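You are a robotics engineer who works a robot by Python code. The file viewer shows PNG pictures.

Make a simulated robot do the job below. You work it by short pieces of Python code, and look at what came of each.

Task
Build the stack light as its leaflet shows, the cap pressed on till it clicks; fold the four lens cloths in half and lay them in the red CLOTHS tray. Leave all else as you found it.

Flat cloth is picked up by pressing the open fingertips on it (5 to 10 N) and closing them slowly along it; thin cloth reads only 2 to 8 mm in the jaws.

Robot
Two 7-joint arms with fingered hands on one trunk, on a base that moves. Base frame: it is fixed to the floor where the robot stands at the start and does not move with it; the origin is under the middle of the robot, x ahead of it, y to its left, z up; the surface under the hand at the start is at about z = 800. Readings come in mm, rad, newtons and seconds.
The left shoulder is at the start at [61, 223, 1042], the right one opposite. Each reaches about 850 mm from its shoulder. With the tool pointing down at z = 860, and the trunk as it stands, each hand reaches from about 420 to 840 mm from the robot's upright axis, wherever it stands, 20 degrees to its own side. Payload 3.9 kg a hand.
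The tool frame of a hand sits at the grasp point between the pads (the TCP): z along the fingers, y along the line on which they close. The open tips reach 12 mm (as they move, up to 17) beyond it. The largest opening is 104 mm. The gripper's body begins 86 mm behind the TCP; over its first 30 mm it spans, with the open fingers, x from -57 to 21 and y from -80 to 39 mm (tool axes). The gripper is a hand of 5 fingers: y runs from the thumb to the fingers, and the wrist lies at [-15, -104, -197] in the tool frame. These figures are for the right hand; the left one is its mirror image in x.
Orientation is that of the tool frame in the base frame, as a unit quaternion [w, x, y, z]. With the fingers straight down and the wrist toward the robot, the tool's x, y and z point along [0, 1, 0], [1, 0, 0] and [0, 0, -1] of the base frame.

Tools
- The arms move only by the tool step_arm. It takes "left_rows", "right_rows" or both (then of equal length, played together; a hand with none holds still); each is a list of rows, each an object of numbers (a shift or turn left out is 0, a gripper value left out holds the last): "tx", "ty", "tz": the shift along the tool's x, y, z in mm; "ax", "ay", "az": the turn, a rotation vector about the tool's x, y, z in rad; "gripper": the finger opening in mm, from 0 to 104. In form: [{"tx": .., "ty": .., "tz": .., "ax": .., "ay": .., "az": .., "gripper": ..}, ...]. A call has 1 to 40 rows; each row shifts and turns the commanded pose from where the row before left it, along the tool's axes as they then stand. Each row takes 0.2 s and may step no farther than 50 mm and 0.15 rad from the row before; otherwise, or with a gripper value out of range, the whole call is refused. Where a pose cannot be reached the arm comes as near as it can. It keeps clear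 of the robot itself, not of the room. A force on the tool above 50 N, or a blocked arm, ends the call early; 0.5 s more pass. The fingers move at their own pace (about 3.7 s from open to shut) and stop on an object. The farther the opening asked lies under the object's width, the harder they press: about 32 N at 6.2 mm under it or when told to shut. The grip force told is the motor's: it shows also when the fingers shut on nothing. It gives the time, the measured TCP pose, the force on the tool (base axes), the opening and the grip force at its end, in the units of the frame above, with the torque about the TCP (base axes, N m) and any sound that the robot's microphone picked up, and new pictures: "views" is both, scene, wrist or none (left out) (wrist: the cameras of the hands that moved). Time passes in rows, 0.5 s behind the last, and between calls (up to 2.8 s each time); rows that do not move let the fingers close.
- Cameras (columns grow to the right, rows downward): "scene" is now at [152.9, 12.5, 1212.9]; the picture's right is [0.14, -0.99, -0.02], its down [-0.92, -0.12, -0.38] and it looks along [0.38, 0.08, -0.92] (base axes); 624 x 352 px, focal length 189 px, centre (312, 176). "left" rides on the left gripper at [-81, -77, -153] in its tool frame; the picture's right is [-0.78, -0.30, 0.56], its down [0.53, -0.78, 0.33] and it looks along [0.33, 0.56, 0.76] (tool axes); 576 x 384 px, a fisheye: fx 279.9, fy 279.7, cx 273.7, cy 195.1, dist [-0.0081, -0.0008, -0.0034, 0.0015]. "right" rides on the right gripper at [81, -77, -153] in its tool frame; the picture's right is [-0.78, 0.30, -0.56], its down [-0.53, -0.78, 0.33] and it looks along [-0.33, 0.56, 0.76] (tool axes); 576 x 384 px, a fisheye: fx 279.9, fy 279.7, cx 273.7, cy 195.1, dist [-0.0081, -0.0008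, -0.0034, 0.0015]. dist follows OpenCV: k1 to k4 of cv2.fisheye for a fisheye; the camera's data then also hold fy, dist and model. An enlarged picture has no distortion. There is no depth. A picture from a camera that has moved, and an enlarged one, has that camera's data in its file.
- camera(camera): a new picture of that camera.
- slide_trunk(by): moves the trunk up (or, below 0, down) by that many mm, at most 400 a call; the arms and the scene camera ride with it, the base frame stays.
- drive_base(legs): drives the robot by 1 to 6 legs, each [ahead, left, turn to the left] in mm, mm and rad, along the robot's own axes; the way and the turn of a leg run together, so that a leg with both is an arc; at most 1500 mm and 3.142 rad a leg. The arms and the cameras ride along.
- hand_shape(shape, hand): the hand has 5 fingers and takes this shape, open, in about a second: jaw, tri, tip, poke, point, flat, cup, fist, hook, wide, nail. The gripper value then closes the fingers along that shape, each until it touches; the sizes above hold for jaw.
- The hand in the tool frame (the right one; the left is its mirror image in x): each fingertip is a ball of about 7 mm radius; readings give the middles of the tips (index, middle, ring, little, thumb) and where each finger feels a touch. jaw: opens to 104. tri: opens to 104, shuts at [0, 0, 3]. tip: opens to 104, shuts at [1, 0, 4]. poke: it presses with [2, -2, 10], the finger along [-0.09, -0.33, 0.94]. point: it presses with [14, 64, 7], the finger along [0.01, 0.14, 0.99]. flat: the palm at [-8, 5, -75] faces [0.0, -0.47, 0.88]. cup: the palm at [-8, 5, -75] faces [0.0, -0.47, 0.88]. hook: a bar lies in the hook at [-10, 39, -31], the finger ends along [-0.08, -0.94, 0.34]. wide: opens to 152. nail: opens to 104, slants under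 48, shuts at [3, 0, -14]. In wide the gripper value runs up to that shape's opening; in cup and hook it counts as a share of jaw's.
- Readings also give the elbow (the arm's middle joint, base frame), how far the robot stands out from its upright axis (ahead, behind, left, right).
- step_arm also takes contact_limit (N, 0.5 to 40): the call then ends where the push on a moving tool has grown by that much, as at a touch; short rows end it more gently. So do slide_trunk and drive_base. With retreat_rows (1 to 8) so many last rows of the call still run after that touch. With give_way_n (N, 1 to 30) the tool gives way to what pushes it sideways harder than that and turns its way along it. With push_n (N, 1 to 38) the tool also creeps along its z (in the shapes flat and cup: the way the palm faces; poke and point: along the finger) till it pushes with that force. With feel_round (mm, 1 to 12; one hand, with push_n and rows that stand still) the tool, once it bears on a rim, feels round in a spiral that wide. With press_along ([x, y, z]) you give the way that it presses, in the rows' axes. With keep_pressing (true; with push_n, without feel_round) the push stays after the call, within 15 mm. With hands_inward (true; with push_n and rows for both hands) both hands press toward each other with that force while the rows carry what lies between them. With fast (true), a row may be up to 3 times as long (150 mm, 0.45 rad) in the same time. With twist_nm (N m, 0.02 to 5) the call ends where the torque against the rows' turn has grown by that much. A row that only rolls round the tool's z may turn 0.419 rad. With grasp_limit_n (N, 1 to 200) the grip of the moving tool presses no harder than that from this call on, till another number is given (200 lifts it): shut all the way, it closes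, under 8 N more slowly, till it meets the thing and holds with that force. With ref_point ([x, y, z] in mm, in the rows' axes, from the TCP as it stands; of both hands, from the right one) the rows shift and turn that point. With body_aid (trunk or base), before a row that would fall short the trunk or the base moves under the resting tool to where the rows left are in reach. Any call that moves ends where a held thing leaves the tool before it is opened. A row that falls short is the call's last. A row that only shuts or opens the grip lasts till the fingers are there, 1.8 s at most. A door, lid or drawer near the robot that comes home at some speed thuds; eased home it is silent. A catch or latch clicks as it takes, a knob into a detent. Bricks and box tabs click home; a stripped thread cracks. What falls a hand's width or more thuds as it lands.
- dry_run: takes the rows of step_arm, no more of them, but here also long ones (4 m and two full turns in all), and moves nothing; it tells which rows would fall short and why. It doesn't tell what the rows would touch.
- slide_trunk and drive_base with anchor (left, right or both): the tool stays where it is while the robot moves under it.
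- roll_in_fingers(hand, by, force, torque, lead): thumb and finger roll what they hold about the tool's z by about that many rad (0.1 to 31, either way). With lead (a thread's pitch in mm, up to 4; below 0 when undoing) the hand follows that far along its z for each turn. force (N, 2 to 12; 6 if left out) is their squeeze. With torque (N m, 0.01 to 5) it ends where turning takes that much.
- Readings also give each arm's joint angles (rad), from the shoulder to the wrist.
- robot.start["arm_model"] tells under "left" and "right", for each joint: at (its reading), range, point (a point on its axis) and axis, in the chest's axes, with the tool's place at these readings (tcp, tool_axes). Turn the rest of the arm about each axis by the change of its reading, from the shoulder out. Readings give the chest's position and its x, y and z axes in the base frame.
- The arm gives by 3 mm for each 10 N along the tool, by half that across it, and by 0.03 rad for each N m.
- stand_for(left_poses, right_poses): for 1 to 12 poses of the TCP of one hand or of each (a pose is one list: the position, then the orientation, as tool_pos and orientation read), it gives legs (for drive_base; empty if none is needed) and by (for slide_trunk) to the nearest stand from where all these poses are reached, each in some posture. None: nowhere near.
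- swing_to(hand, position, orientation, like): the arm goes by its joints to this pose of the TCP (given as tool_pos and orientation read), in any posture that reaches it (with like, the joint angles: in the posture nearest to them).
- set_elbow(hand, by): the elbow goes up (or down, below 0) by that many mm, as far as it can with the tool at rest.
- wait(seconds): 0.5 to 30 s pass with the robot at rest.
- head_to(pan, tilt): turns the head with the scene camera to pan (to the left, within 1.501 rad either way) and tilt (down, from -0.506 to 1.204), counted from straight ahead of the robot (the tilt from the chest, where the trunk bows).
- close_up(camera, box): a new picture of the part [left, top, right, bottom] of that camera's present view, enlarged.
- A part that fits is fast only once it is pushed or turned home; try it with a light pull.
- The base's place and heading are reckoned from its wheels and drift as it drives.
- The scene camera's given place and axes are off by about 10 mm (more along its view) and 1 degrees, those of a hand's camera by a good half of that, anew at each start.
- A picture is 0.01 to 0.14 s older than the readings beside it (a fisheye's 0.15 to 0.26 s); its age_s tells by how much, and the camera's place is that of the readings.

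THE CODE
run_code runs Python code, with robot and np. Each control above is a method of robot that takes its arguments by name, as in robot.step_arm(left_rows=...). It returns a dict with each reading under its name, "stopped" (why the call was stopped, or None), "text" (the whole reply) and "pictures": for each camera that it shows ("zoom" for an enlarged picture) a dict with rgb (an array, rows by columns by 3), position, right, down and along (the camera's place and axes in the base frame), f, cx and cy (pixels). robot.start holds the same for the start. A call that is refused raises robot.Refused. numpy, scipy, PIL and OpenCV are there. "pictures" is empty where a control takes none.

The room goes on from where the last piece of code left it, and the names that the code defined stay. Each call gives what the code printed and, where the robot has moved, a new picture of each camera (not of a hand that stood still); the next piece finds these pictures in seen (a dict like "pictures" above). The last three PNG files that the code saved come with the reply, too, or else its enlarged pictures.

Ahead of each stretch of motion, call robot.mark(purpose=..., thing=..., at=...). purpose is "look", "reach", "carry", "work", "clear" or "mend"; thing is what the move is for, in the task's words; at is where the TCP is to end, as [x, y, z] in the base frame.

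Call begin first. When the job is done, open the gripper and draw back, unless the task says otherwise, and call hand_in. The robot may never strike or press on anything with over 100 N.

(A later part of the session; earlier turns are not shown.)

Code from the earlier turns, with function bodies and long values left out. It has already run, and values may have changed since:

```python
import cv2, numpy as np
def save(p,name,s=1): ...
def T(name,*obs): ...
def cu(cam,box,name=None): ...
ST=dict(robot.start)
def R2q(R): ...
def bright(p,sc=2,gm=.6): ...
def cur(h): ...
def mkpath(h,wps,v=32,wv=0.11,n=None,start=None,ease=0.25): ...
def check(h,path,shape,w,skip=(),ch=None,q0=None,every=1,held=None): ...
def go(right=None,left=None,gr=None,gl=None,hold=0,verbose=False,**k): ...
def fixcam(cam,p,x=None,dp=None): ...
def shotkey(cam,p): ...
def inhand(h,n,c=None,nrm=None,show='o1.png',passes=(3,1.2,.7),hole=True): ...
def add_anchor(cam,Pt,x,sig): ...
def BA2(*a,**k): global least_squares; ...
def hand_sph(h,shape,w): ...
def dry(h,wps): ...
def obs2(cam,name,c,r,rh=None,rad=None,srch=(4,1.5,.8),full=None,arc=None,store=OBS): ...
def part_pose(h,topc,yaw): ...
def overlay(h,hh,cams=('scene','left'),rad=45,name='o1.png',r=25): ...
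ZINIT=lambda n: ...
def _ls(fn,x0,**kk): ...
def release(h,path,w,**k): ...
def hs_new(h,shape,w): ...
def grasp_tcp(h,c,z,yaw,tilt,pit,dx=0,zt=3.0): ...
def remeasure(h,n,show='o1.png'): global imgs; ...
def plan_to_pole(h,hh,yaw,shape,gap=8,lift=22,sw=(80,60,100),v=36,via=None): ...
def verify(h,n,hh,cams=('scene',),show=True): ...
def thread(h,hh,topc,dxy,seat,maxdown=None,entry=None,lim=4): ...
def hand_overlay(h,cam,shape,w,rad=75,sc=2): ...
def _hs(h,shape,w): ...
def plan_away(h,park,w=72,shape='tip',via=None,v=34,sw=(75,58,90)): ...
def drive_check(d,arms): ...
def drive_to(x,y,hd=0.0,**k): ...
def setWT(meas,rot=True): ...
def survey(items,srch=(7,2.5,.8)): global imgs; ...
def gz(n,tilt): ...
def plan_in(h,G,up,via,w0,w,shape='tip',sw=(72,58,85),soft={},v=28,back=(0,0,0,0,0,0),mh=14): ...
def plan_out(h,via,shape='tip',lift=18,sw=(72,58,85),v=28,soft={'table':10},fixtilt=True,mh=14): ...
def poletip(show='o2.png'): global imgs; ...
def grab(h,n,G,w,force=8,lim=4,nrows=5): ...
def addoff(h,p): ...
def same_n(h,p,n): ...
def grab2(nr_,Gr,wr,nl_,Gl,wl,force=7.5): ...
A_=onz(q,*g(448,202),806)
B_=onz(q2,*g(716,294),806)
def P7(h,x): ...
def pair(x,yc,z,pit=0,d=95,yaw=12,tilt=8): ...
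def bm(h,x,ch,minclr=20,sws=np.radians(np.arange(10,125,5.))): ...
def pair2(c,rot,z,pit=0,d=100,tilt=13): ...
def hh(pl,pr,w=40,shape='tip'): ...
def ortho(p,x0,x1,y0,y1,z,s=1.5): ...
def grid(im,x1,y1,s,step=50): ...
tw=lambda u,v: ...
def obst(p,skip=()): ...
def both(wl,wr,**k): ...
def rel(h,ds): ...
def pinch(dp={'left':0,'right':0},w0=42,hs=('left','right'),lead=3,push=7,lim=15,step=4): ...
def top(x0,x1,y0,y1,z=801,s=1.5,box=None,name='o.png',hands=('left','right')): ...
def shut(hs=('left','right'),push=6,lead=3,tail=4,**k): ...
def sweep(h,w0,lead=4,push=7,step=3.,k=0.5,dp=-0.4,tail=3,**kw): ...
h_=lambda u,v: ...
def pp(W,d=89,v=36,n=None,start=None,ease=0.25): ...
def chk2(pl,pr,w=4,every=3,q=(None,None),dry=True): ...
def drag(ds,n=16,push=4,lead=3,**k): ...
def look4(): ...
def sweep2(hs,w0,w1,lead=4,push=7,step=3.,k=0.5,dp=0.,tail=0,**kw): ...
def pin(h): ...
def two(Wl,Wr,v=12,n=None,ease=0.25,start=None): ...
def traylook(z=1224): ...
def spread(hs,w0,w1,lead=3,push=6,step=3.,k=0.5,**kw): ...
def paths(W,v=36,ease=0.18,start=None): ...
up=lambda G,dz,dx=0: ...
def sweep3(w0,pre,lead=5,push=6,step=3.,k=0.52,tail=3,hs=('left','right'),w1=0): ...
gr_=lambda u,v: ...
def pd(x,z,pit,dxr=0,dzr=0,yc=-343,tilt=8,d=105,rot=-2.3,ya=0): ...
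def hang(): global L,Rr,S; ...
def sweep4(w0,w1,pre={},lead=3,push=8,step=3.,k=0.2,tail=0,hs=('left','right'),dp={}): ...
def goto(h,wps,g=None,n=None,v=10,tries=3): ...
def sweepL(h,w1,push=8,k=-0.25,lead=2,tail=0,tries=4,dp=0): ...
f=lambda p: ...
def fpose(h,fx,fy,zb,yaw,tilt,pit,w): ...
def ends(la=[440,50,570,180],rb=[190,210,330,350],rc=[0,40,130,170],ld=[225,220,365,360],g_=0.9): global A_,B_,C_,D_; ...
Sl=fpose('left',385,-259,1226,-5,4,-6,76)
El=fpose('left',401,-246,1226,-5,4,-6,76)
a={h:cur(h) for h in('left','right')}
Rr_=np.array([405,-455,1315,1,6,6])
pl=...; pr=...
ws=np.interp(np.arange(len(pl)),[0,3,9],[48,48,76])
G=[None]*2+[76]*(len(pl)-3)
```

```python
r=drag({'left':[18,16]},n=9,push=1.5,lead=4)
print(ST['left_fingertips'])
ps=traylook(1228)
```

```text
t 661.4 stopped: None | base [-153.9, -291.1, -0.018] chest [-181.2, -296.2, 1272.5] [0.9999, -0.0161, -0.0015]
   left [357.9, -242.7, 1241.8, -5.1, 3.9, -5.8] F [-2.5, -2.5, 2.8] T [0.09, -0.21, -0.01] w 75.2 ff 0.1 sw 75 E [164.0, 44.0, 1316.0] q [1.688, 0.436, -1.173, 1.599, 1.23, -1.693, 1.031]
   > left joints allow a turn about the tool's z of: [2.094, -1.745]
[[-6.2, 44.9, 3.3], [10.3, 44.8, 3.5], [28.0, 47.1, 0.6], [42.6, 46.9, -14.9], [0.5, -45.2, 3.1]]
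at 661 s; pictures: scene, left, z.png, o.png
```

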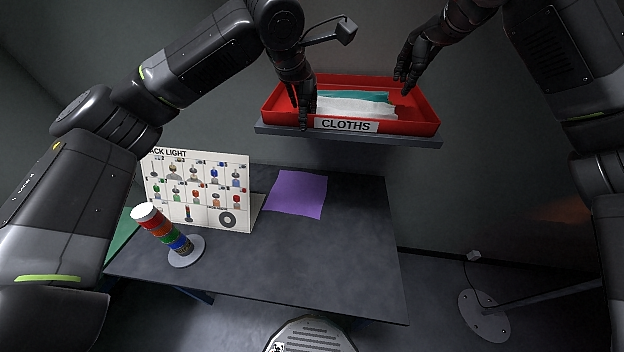

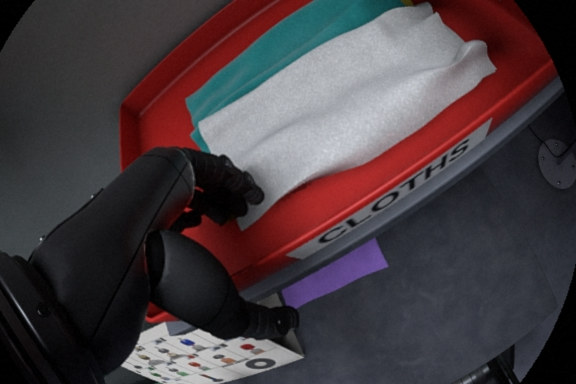

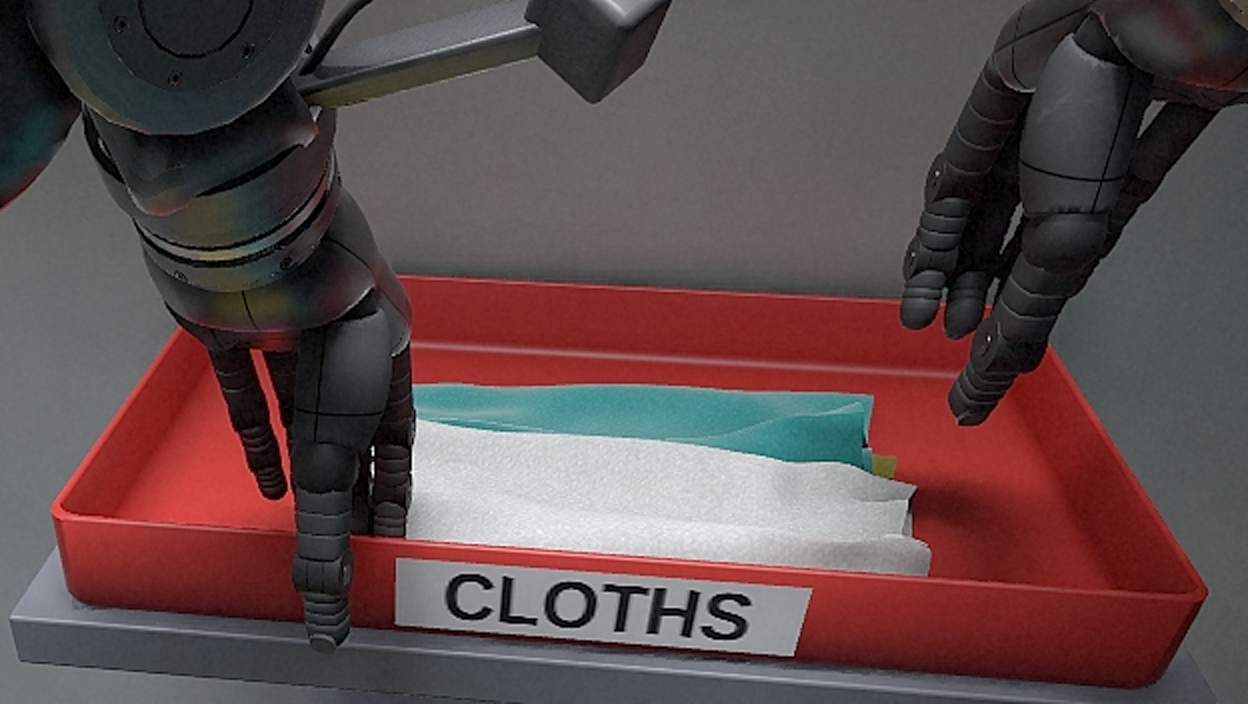

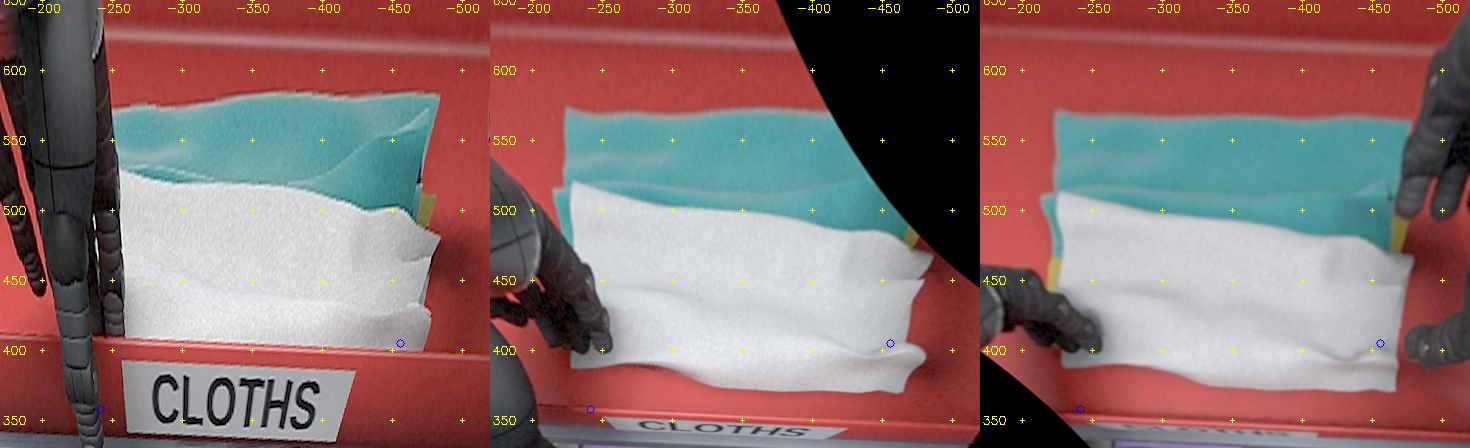

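```python
robot.mark(purpose='clear',thing='white lens cloth',at=[350,-240,1318])
a=cur('left')
goto('left',[a+[-0.5,0,14,0,0,0],a+[-2,0,50,0,1,4],[350,-240,1320,-4,6,12]],g=None,v=18)
ps=traylook(1228)
ends(la=[400,0,530,130],rb=[170,200,310,340],rc=[0,90,130,220],ld=[200,130,340,270])
```

```text
t 663.4 stopped: None | base [-153.9, -291.1, -0.018] chest [-180.0, -295.6, 1272.5] [0.9999, -0.0162, -0.0024]
   left [351.0, -238.8, 1318.1, -4.2, 6.0, 11.7] F [-0.7, -0.4, -1.1] T [0.01, -0.16, 0.05] w 75.7 ff 0.1 sw 75 E [151.0, 65.0, 1340.0] q [1.768, 0.504, -1.107, 1.785, 1.093, -1.663, 1.124]
   > left joints allow a turn about the tool's z of: [2.443, -2.094]
at 663 s; pictures: scene, left, o.png, z.png
```

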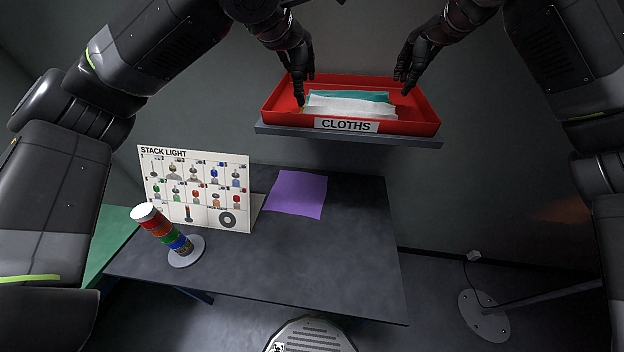

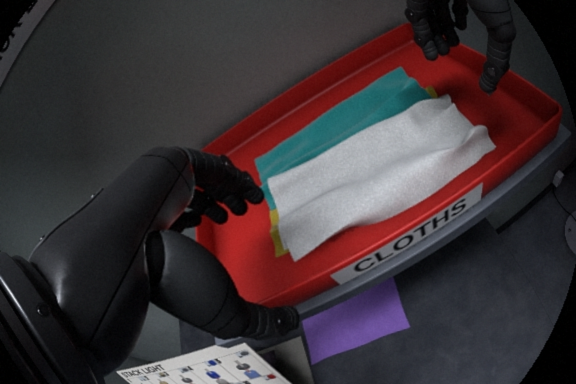

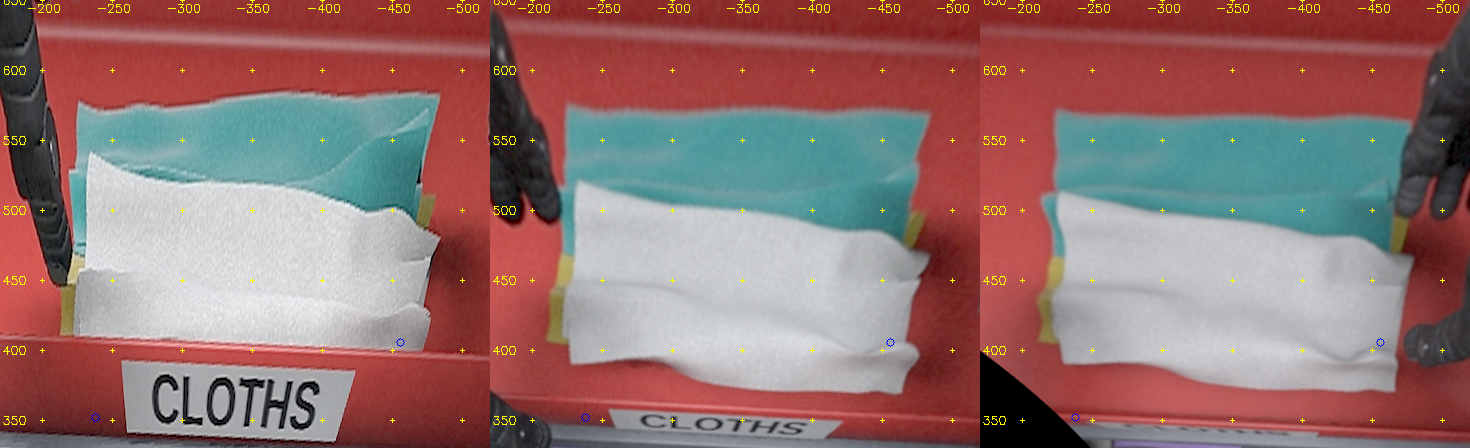

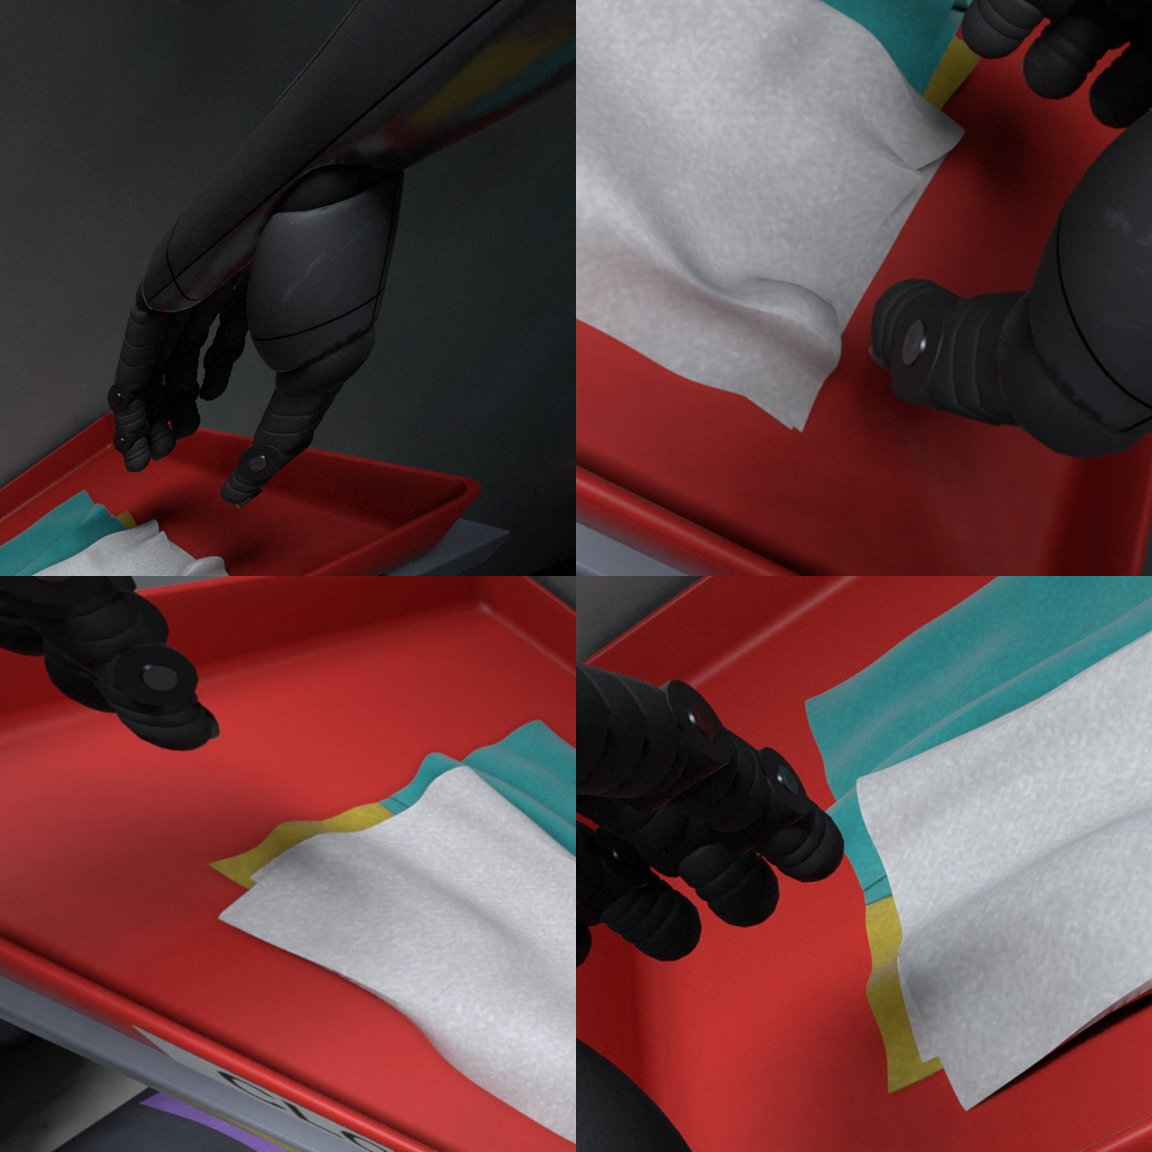

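```python
ps=top(230,660,-380,30,z=801,s=1.9,hands=())
```

```text
at 663 s; pictures: o.png
```

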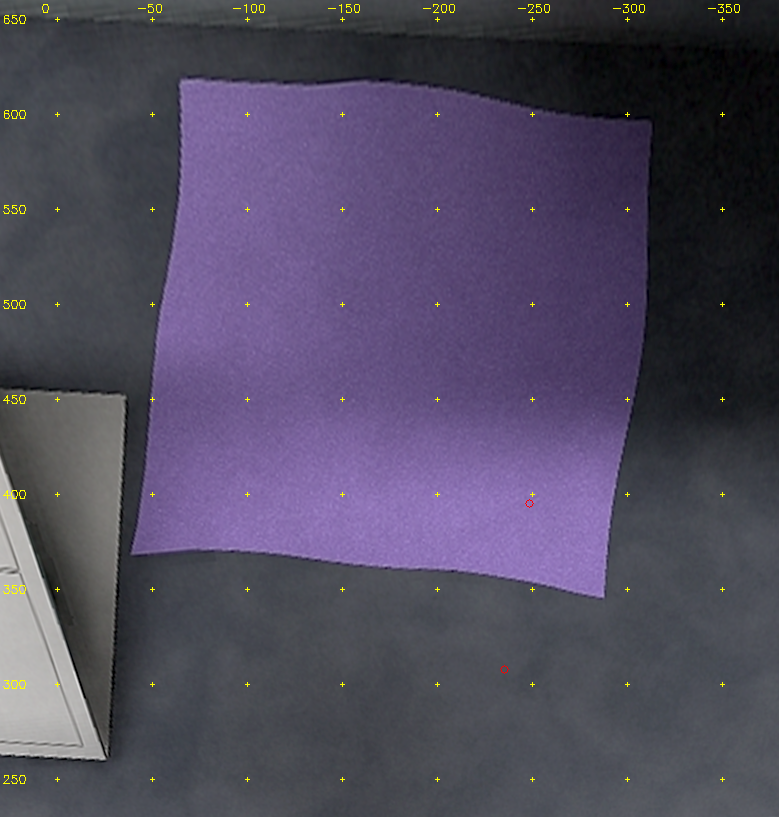

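```python
Gp=np.array([376,-277.5,820,-6,3,2.0])
Wr=[[335,-453,1320,-1,8,22],[260,-455,1262,-1,8,22],[244,-445,1135,-2,6,10],[256,-378,985,-4,4,3],[332,-298,878,-6,3,2],Gp]
Wl=[[310,-236,1320,-4,7,18],[270,-228,1300,-4,7,21],[258,-220,1270,-4,7,21],[252,-212,1245,-4,7,20],[250,-208,1235,-4,7,19],[250,-207,1232,-4,7,19]]
pl,pr=two(Wl,Wr,v=34,ease=0.15)
print(len(pl))
q=chk2(pl,pr,46,every=3); print(hh(pl,pr,46,'jaw'))
```

```text
26
0 [351, -239, 1318, -4, 6, 12] rim:46 shelf:82 | sw 75 arm rim:147 rim:193 rim:224 | j6 0.35
3 [327, -238, 1320, -4, 7, 16] rim:55 shelf:88 | sw 76 arm shelf:154 rim:207 rim:236 | j6 0.34
6 [282, -231, 1310, -4, 7, 20] rim:57 shelf:90 | sw 78 arm base:161 base:220 rim:260 | j6 0.28
9 [263, -224, 1286, -4, 7, 21] rim:54 shelf:76 | sw 79 arm base:141 base:207 rim:261 | j4 0.24
12 [257, -219, 1265, -4, 7, 21] rim:53 shelf:64 | sw 79 arm base:122 base:195 rim:255 | j4 0.18
15 [253, -214, 1250, -4, 7, 20] rim:52 shelf:57 | sw 79 arm base:109 base:186 rim:251 | j4 0.14
18 [251, -210, 1241, -4, 7, 20] rim:53 shelf:55 | sw 79 arm base:101 base:181 rim:248 | j4 0.13
21 [250, -208, 1235, -4, 7, 19] rim:52 shelf:53 | sw 79 arm base:97 base:178 rim:246 | j4 0.12
24 [250, -207, 1232, -4, 7, 19] rim:52 shelf:53 | sw 79 arm base:94 base:176 rim:245 | j4 0.12
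25 [250, -207, 1232, -4, 7, 19] rim:52 shelf:53 | sw 79 arm base:94 base:176 rim:245 | j4 0.11
0 [405, -455, 1315, 1, 6, 6] rim:51 shelf:80 | sw 63 arm rim:111 rim:153 rim:188 | j6 0.34
3 [365, -453, 1320, -1, 8, 18] rim:39 shelf:79 | sw 65 arm rim:136 rim:177 rim:207 | j6 0.38
6 [281, -454, 1292, -1, 8, 22] rim:38 shelf:71 | sw 68 arm shelf:172 rim:220 rim:242 | j4 0.24
9 [249, -452, 1207, -1, 7, 18] shelf:36 rim:39 | sw 71 arm shelf:192 rim:217 rim:225 | j4 0.07
12 [244, -440, 1110, -2, 6, 8] shelf:45 rim:64 | sw 73 arm shelf:184 shelf:186 shelf:186 | j4 0.10
15 [251, -399, 1021, -3, 4, 4] shelf:96 rim:119 | sw 72 arm shelf:158 shelf:158 shelf:157 | j4 0.24
18 [273, -350, 947, -5, 4, 2] shelf:128 table:135 | sw 69 arm shelf:143 shelf:143 shelf:132 | j6 0.43
21 [329, -300, 882, -6, 3, 2] table:70 shelf:124 | sw 68 arm shelf:131 shelf:131 shelf:116 | j6 0.60
24 [371, -279, 826, -6, 3, 2] table:15 leaf:145 | sw 68 arm shelf:155 shelf:155 shelf:125 | j2 0.55
25 [376, -278, 820, -6, 3, 2] table:8 leaf:141 | sw 68 arm shelf:159 shelf:157 shelf:127 | j2 0.54
hands 45.0
every row is in reach
[ 62.  58.  52.  47.  45.  46.  51.  59.  66.  72.  81.  93. 107. 122.
 112. 102.  98.  98. 100. 108. 123. 128. 142. 156. 167. 173.]
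at 663 s; pictures: scene
```

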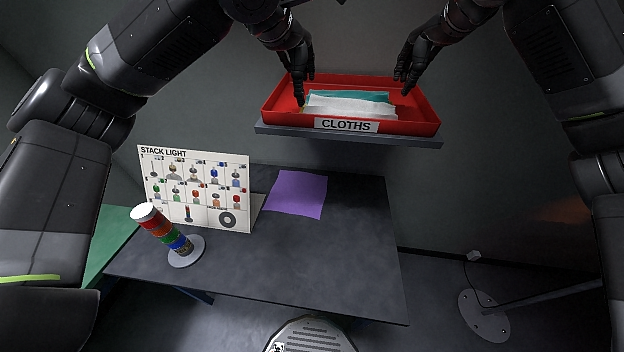

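```python
robot.mark(purpose='reach',thing='purple lens cloth',at=[376,-277,820])
if q[2]:
    go(left=pl,right=pr,gl=44,gr=44)
    ps=top(310,460,-330,-180,z=801,s=3.5,hands=('right',))
```

```text
t 669.6 stopped: None | base [-153.9, -291.1, -0.018] chest [-180.7, -294.3, 1273.2] [0.9999, -0.0162, -0.0019]
   right [374.8, -278.2, 819.2, -5.9, 3.1, 1.9] F [-0.8, 0.0, -0.2] T [0.03, -0.13, -0.01] w 43.7 ff 0.0 sw 68 E [117.0, -552.0, 1081.0] q [0.934, 0.147, -1.47, 1.257, 0.29, -1.164, 1.447]
   left [249.6, -208.1, 1231.9, -3.7, 7.0, 19.2] F [0.0, -0.3, -0.7] T [0.02, -0.07, 0.03] w 42.8 ff 0.1 sw 80 E [119.0, 128.0, 1294.0] q [1.618, 0.733, -1.15, 2.402, 0.934, -1.714, 1.475]
   > left joints allow a turn about the tool's z of: [4.363, -2.269]
   > right joints allow a turn about the tool's z of: [1.047, -0.873]
at 670 s; pictures: scene, right, left, o.png
```

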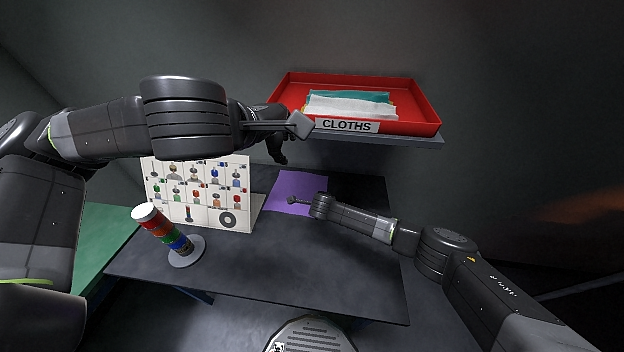

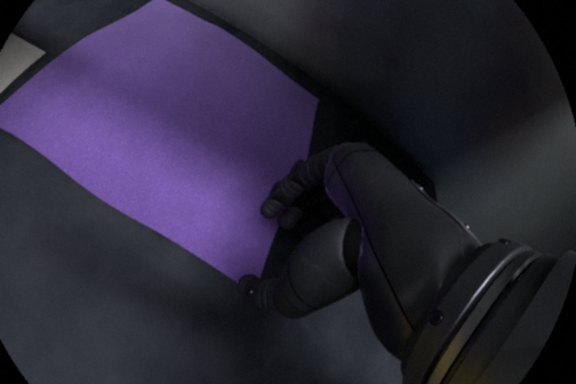

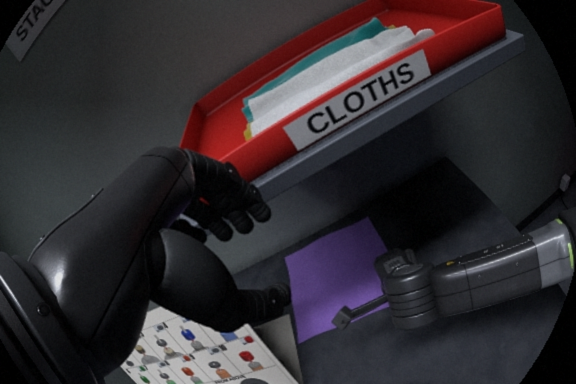

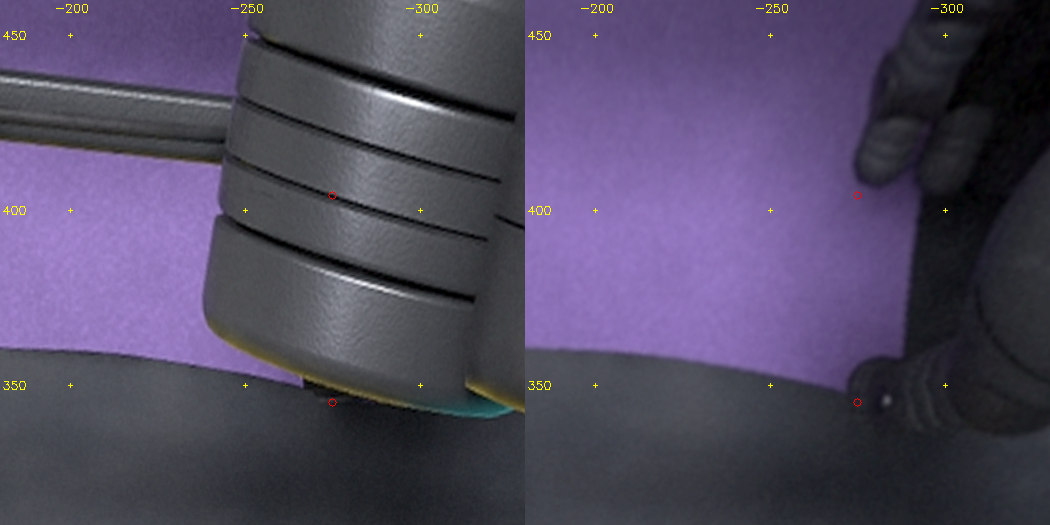

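```python
go(right=mkpath('right',[[375.5,-274,816,-6,3,2.0]],n=2))
r=sweepL('right',24,push=7,k=0.45,lead=4,dp=0.8)
print(ST['right_fingertips'])
b=cu('right',[190,180,330,320]); save(bright(b,1,.6),'z.png')
```

```text
t 670.3 stopped: None | base [-153.9, -291.1, -0.018] chest [-180.7, -294.1, 1273.2] [0.9999, -0.0162, -0.0018]
   right [374.6, -274.6, 816.7, -6.4, 2.5, 1.8] F [-0.3, -0.4, 0.2] T [0.07, -0.04, 0.02] w 43.7 ff 0.0 sw 68 E [117.0, -545.0, 1080.0] q [0.932, 0.127, -1.471, 1.236, 0.283, -1.173, 1.452]
   > right joints allow a turn about the tool's z of: [1.047, -0.873]
t 673.1 stopped: None | base [-153.8, -291.1, -0.018] chest [-181.4, -294.3, 1273.2] [0.9999, -0.0162, -0.0012]
   right [368.7, -272.6, 810.6, -6.2, 2.7, 3.0] F [1.5, -0.9, 8.6] T [0.01, -0.17, 0.06] w 23.5 ff 3.0 sw 67 E [113.0, -545.0, 1074.0] q [0.909, 0.127, -1.477, 1.246, 0.237, -1.171, 1.477]
   > right joints allow a turn about the tool's z of: [1.047, -1.047]
[[6.6, 16.2, 3.2], [-10.8, 20.1, 2.6], [-26.5, 14.6, 0.5], [-42.5, 16.9, -11.6], [0.9, -10.9, 1.3]]
at 673 s; pictures: scene, right, z.png
```

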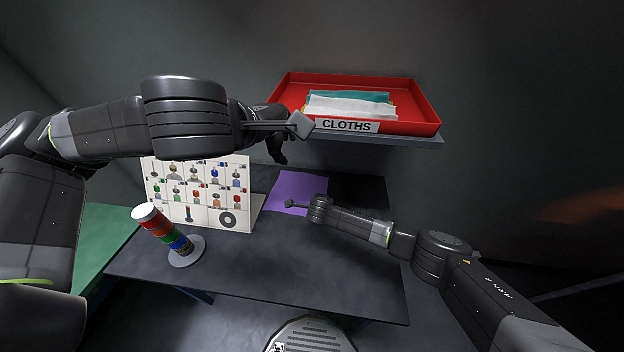

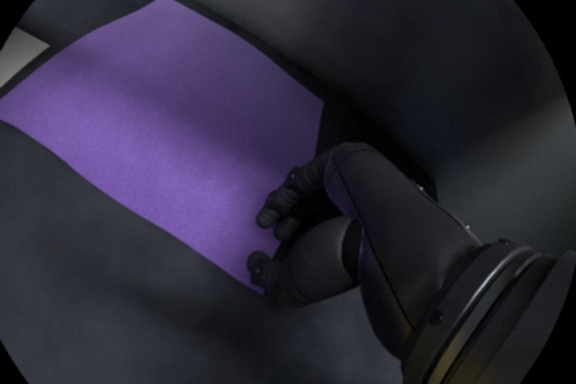

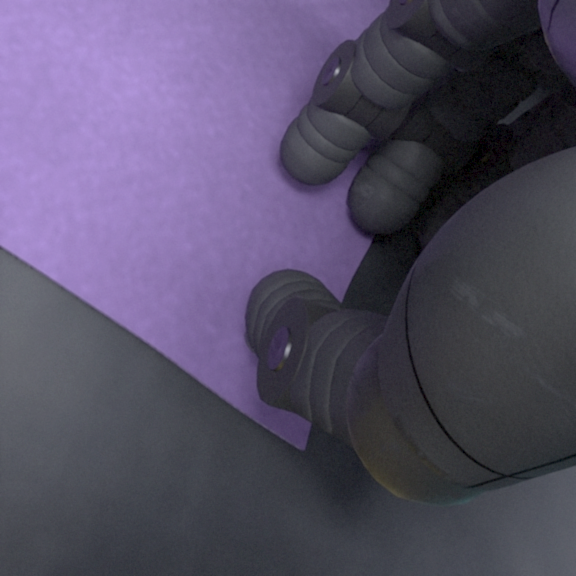

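```python
ps=top(310,460,-330,-180,z=801,s=3.5,hands=('right',))
```

```text
at 673 s; pictures: o.png
```

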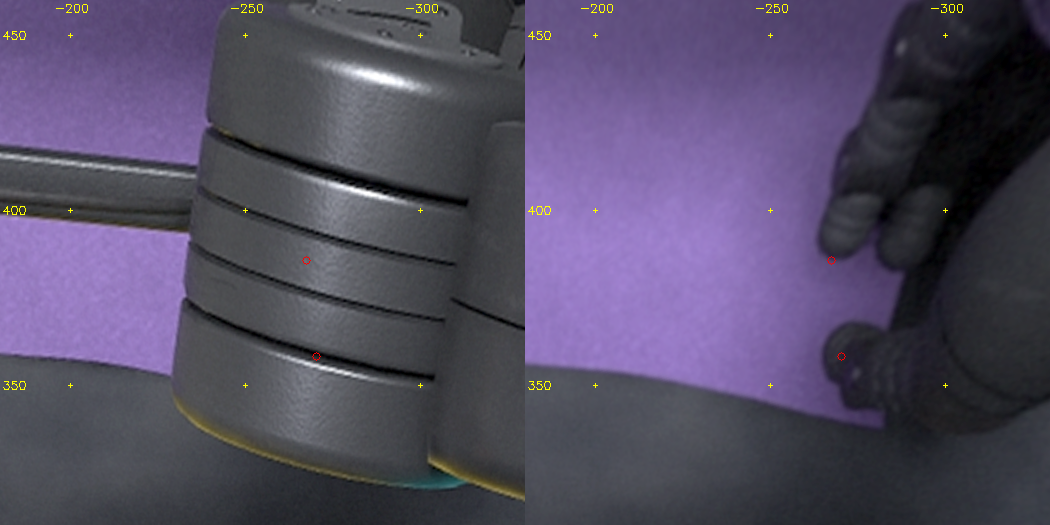

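```python
robot.mark(purpose='mend',thing='purple lens cloth',at=[385,-270,813])
for t in range(3):
    pr=mkpath('right',[[371,-272,820,-6,3,2.2],[384,-270,821,-6,3,1.6],[384.5,-269.5,815.5,-6,3,1.6]],n=9,ease=0.2)
    r=go(right=pr,gr=[None]+[57]*8)
    if not r['stopped']: break
print(ST['right_grip_width'])
r=sweepL('right',36,push=9,k=0.15,lead=4,dp=0.3)
print(ST['right_fingertips'])
ps=top(310,460,-330,-180,z=801,s=3.5,hands=('right',))
b=cu('right',[190,180,330,320]); save(bright(b,1,.6),'z.png')
```

```text
t 675.4 stopped: None | base [-153.9, -291.1, -0.018] chest [-181.3, -294.2, 1273.2] [0.9999, -0.0162, -0.0013]
   right [382.4, -269.2, 812.0, -5.7, 3.1, 1.1] F [-1.3, -1.0, 3.9] T [0.09, 0.03, 0.04] w 57.5 ff 0.2 sw 66 E [117.0, -536.0, 1079.0] q [0.927, 0.099, -1.449, 1.168, 0.297, -1.127, 1.41]
   > right joints allow a turn about the tool's z of: [0.873, -0.873]
57.5
t 681.6 stopped: None | base [-153.9, -291.1, -0.018] chest [-181.1, -294.1, 1273.2] [0.9999, -0.0162, -0.0015]
   right_touch [None, None, None, None, [3.7, -25.5, 11.7]]
   right [384.4, -268.7, 811.6, -6.1, 3.1, 1.9] F [5.1, -1.1, 11.5] T [0.11, 0.03, 0.01] w 35.2 ff 0.0 sw 66 E [116.0, -534.0, 1077.0] q [0.922, 0.094, -1.447, 1.162, 0.274, -1.127, 1.422]
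   > right joints allow a turn about the tool's z of: [0.873, -0.873]
[[5.9, 24.7, 3.5], [-11.1, 25.0, 4.1], [-27.0, 25.7, 1.2], [-42.6, 26.3, -11.9], [-0.1, -21.3, 2.4]]
at 682 s; pictures: scene, right, o.png, z.png
```

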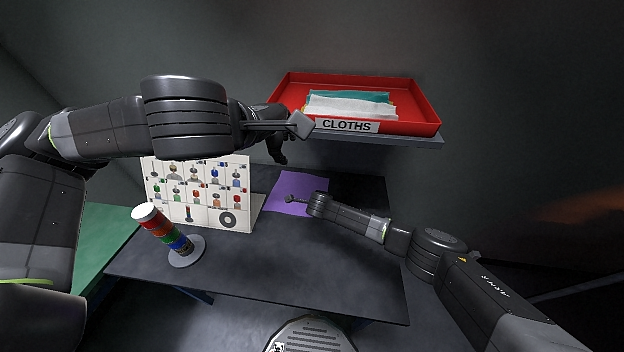

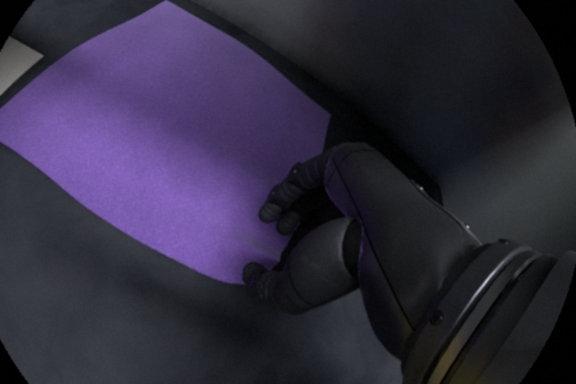

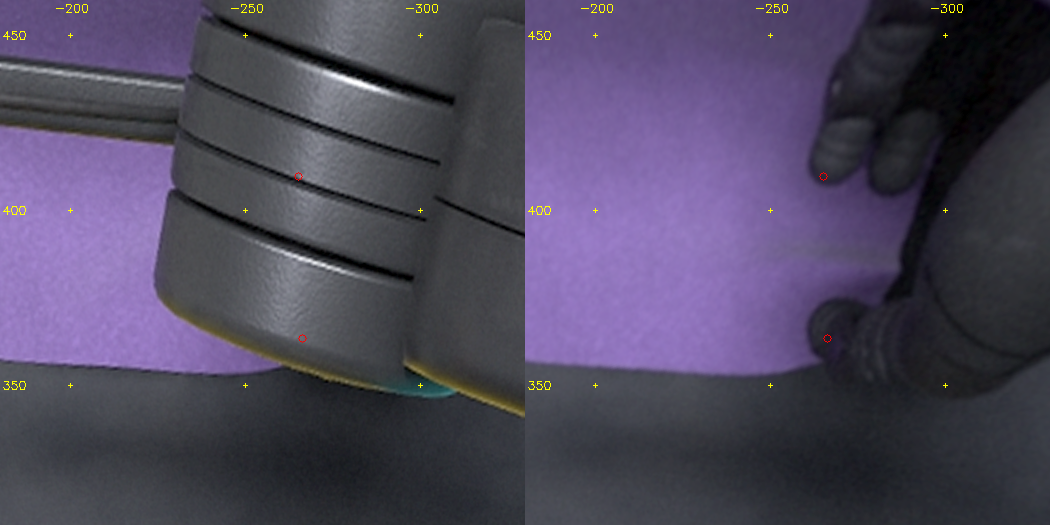

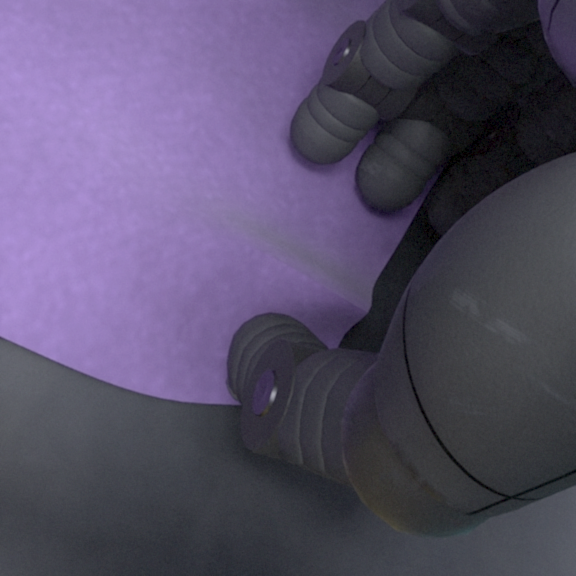

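```python
for t in range(3):
    w0=3*np.round(min(ST['right_grip_width'],36)/3)
    r=sweep4(max(w0,3),0,lead=1,push=7,k=0.0,hs=('right',),tail=4,dp={'right':0.3})
    if not r['stopped']: break
print(ST['right_fingertips'])
ps=top(310,460,-330,-180,z=801,s=3.5,hands=('right',))
b=cu('right',[190,180,330,320]); save(bright(b,1,.6),'z.png')
```

```text
t 687.3 stopped: None | base [-153.9, -291.1, -0.018] chest [-181.7, -294.5, 1273.2] [0.9999, -0.0162, -0.001]
   left_mean force [-0.04, -0.15, -0.57]
   right_mean force [-0.58, -2.05, 7.23]
   right [381.5, -269.8, 810.4, -6.0, 3.0, 2.4] F [0.3, -2.1, 7.3] T [0.04, -0.16, 0.02] w 4.8 ff 32.3 sw 66 E [114.0, -536.0, 1075.0] q [0.913, 0.099, -1.449, 1.176, 0.257, -1.131, 1.433]
   > right joints allow a turn about the tool's z of: [0.873, -0.873]
[[8.0, 10.6, 3.6], [-11.0, 10.3, 2.2], [-26.9, 5.8, -0.6], [-43.1, 7.7, -11.9], [-0.1, 1.3, -1.3]]
at 688 s; pictures: scene, right, o.png, z.png
```

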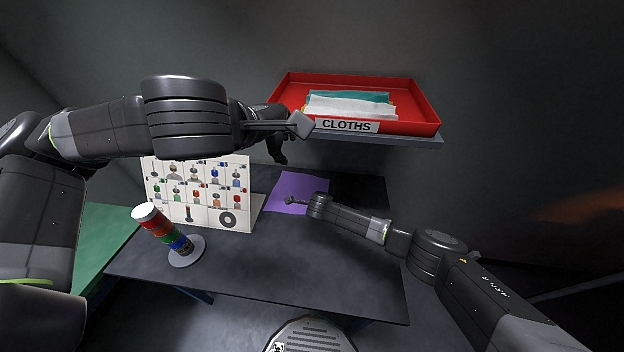

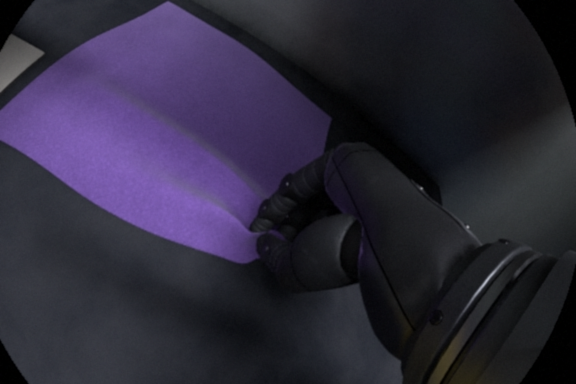

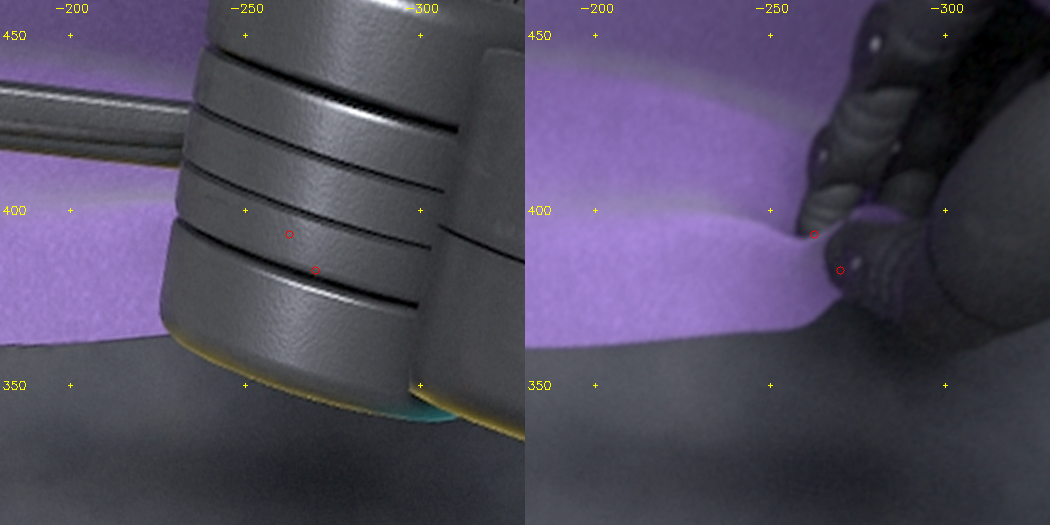

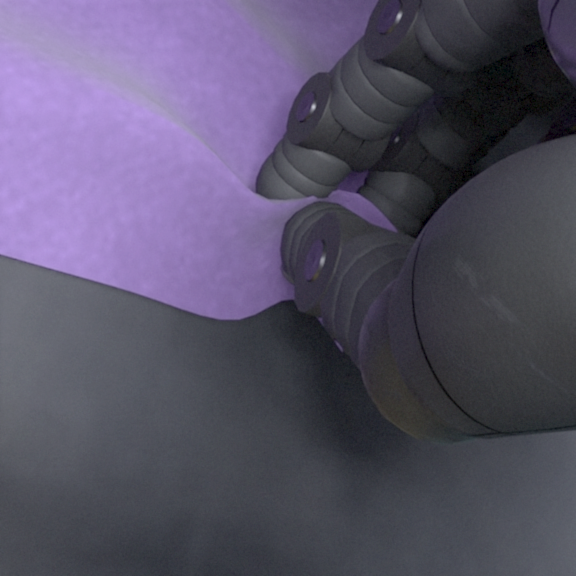

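```python
Wr=[[376,-277,818,-6,3,2],[310,-358,820,-4,3,2],[258,-420,819,-1.5,3,2],[252,-427,818,-1,3,2]]
Wl=[[246,-206,1205,-4,7,17],[238,-202,1100,-4,6,8],[246,-198,950,-5,4,3],[256,-198,862,-5,3,2]]
pl,pr=two(Wl,Wr,v=24,ease=0.22)
print(len(pl))
q=chk2(pl,pr,44,every=3); print(hh(pl,pr,44,'jaw'))
```

```text
21
0 [249, -208, 1232, -4, 7, 19] rim:54 shelf:54 | sw 80 arm base:96 base:179 rim:246 | j4 0.12
3 [246, -206, 1201, -4, 7, 17] shelf:48 rim:52 | sw 80 arm base:77 base:163 rim:234 | j4 0.09
6 [239, -203, 1136, -4, 6, 11] shelf:46 rim:64 | sw 80 arm base:52 base:134 rim:210 | j4 0.09
9 [238, -201, 1069, -4, 6, 7] shelf:76 rim:96 | sw 81 arm base:48 base:105 shelf:187 | j4 0.12
12 [242, -199, 1002, -5, 5, 4] shelf:121 leaf:141 | sw 81 arm base:63 base:81 shelf:174 | j4 0.20
15 [247, -198, 935, -5, 4, 3] table:123 leaf:124 | sw 82 arm base:83 base:62 base:147 | j4 0.32
18 [254, -198, 877, -5, 3, 2] table:66 leaf:113 | sw 83 arm base:97 base:51 base:116 | j4 0.46
20 [256, -198, 862, -5, 3, 2] table:50 leaf:110 | sw 83 arm base:100 base:49 base:109 | j4 0.50
0 [382, -270, 810, -6, 3, 2] table:-1 leaf:131 | sw 66 arm table:162 table:162 shelf:135 | j2 0.50
3 [375, -278, 818, -6, 3, 2] table:6 leaf:142 | sw 66 arm shelf:161 shelf:160 shelf:132 | j2 0.54
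6 [333, -330, 820, -5, 3, 2] table:8 shelf:170 | sw 69 arm table:159 table:172 shelf:142 | j2 0.74
9 [296, -375, 820, -3, 3, 2] table:8 shelf:190 | sw 72 arm table:161 table:172 shelf:159 | j4 0.78
12 [270, -406, 819, -2, 3, 2] table:8 shelf:206 | sw 75 arm table:170 table:172 table:172 | j4 0.66
15 [256, -422, 819, -1, 3, 2] table:7 shelf:215 | sw 77 arm table:170 table:171 table:171 | j4 0.61
18 [252, -427, 818, -1, 3, 2] table:6 shelf:218 | sw 77 arm table:170 table:171 table:171 | j4 0.60
20 [252, -427, 818, -1, 3, 2] table:6 shelf:218 | sw 77 arm table:170 table:170 table:170 | j4 0.60
hands 38.0
every row is in reach
[180. 175. 163. 150. 138. 131. 121. 106.  94.  87.  86.  90.  98. 107.
 105.  87.  70.  56.  47.  41.  38.]
at 688 s; pictures: scene
```

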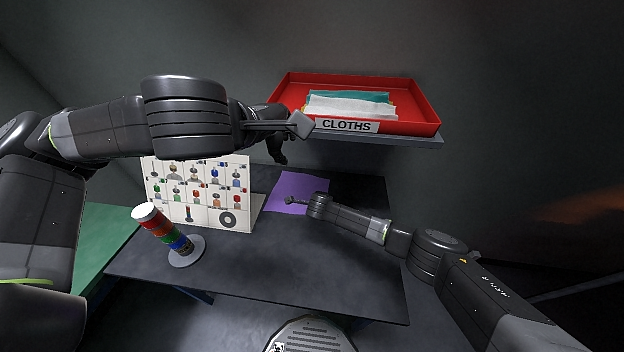

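```python
Wr=[[376,-278,818,-6,3,2],[308,-385,820,-4,3,2],[240,-480,819,-1,3,2],[230,-492,818,0,3,2]]
Wl=[[248,-216,1205,-4,7,17],[242,-245,1100,-4,6,8],[244,-262,950,-4,4,3],[240,-266,862,-3,3,2]]
pl,pr=two(Wl,Wr,v=24,ease=0.22)
q=chk2(pl,pr,44,every=4); print(hh(pl,pr,44,'jaw'))
robot.mark(purpose='carry',thing='purple lens cloth',at=[230,-492,818])
if q[2]:
    r=go(left=pl,right=pr,hold=1)
    ps=top(130,520,-560,-170,z=801,s=1.6)
```

```text
0 [249, -208, 1232, -4, 7, 19] rim:54 shelf:54 | sw 80 arm base:96 base:179 rim:246 | j4 0.12
4 [247, -221, 1189, -4, 7, 16] shelf:43 rim:49 | sw 80 arm base:79 base:159 rim:226 | j4 0.12
8 [242, -241, 1120, -4, 6, 9] shelf:49 rim:68 | sw 80 arm base:66 base:129 rim:199 | j4 0.16
12 [243, -254, 1039, -4, 5, 5] shelf:90 rim:113 | sw 80 arm base:63 base:95 shelf:170 | j4 0.24
16 [244, -262, 951, -4, 4, 3] table:139 shelf:152 | sw 80 arm base:77 base:68 shelf:154 | j4 0.37
20 [241, -266, 876, -3, 3, 2] table:64 leaf:179 | sw 79 arm base:95 base:59 base:135 | j4 0.52
22 [240, -266, 862, -3, 3, 2] table:50 leaf:178 | sw 79 arm base:99 base:60 base:130 | j4 0.55
0 [382, -270, 810, -6, 3, 2] table:-1 leaf:131 | sw 66 arm table:162 table:162 shelf:135 | j2 0.50
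4 [370, -287, 819, -6, 3, 2] table:7 leaf:152 | sw 67 arm shelf:162 shelf:162 shelf:132 | j2 0.57
8 [320, -366, 820, -4, 3, 2] table:8 shelf:176 | sw 71 arm table:160 table:172 shelf:149 | j6 0.81
12 [274, -434, 820, -3, 3, 2] table:8 shelf:202 | sw 78 arm table:172 table:172 table:172 | j4 0.66
16 [240, -480, 819, -1, 3, 2] table:7 shelf:225 | sw 84 arm table:171 table:171 table:171 | j4 0.54
20 [230, -492, 818, 0, 3, 2] table:6 shelf:232 | sw 87 arm table:171 table:171 table:171 | j4 0.51
22 [230, -492, 818, 0, 3, 2] table:6 shelf:232 | sw 87 arm table:170 table:170 table:170 | j4 0.51
hands 34.0
every row is in reach
[180. 174. 163. 149. 136. 125. 118. 117. 102.  90.  80.  77.  80.  88.
  99. 108.  96.  79.  63.  51.  42.  37.  34.]
t 693.1 stopped: None | base [-153.9, -291.1, -0.018] chest [-181.7, -295.8, 1274.0] [0.9999, -0.0162, -0.001]
   right [228.7, -491.4, 815.6, 0.1, 3.6, 1.8] F [0.4, 1.0, 2.6] T [0.05, -0.14, 0.04] w 4.8 ff 32.4 sw 87 E [-9.0, -772.0, 1117.0] q [0.726, 0.929, -1.499, 2.002, 0.126, -1.019, 1.491]
   left [239.1, -267.6, 862.3, -3.3, 3.2, 2.0] F [0.0, -0.9, -0.9] T [0.09, -0.07, 0.08] w 42.8 ff 0.1 sw 79 E [112.0, 62.0, 1112.0] q [1.0, 0.499, -1.696, 1.97, 0.253, -1.374, 1.655]
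   > left joints allow a turn about the tool's z of: [1.396, -1.571]
   > right joints allow a turn about the tool's z of: [1.92, -1.047]
at 694 s; pictures: scene, right, left, o.png
```

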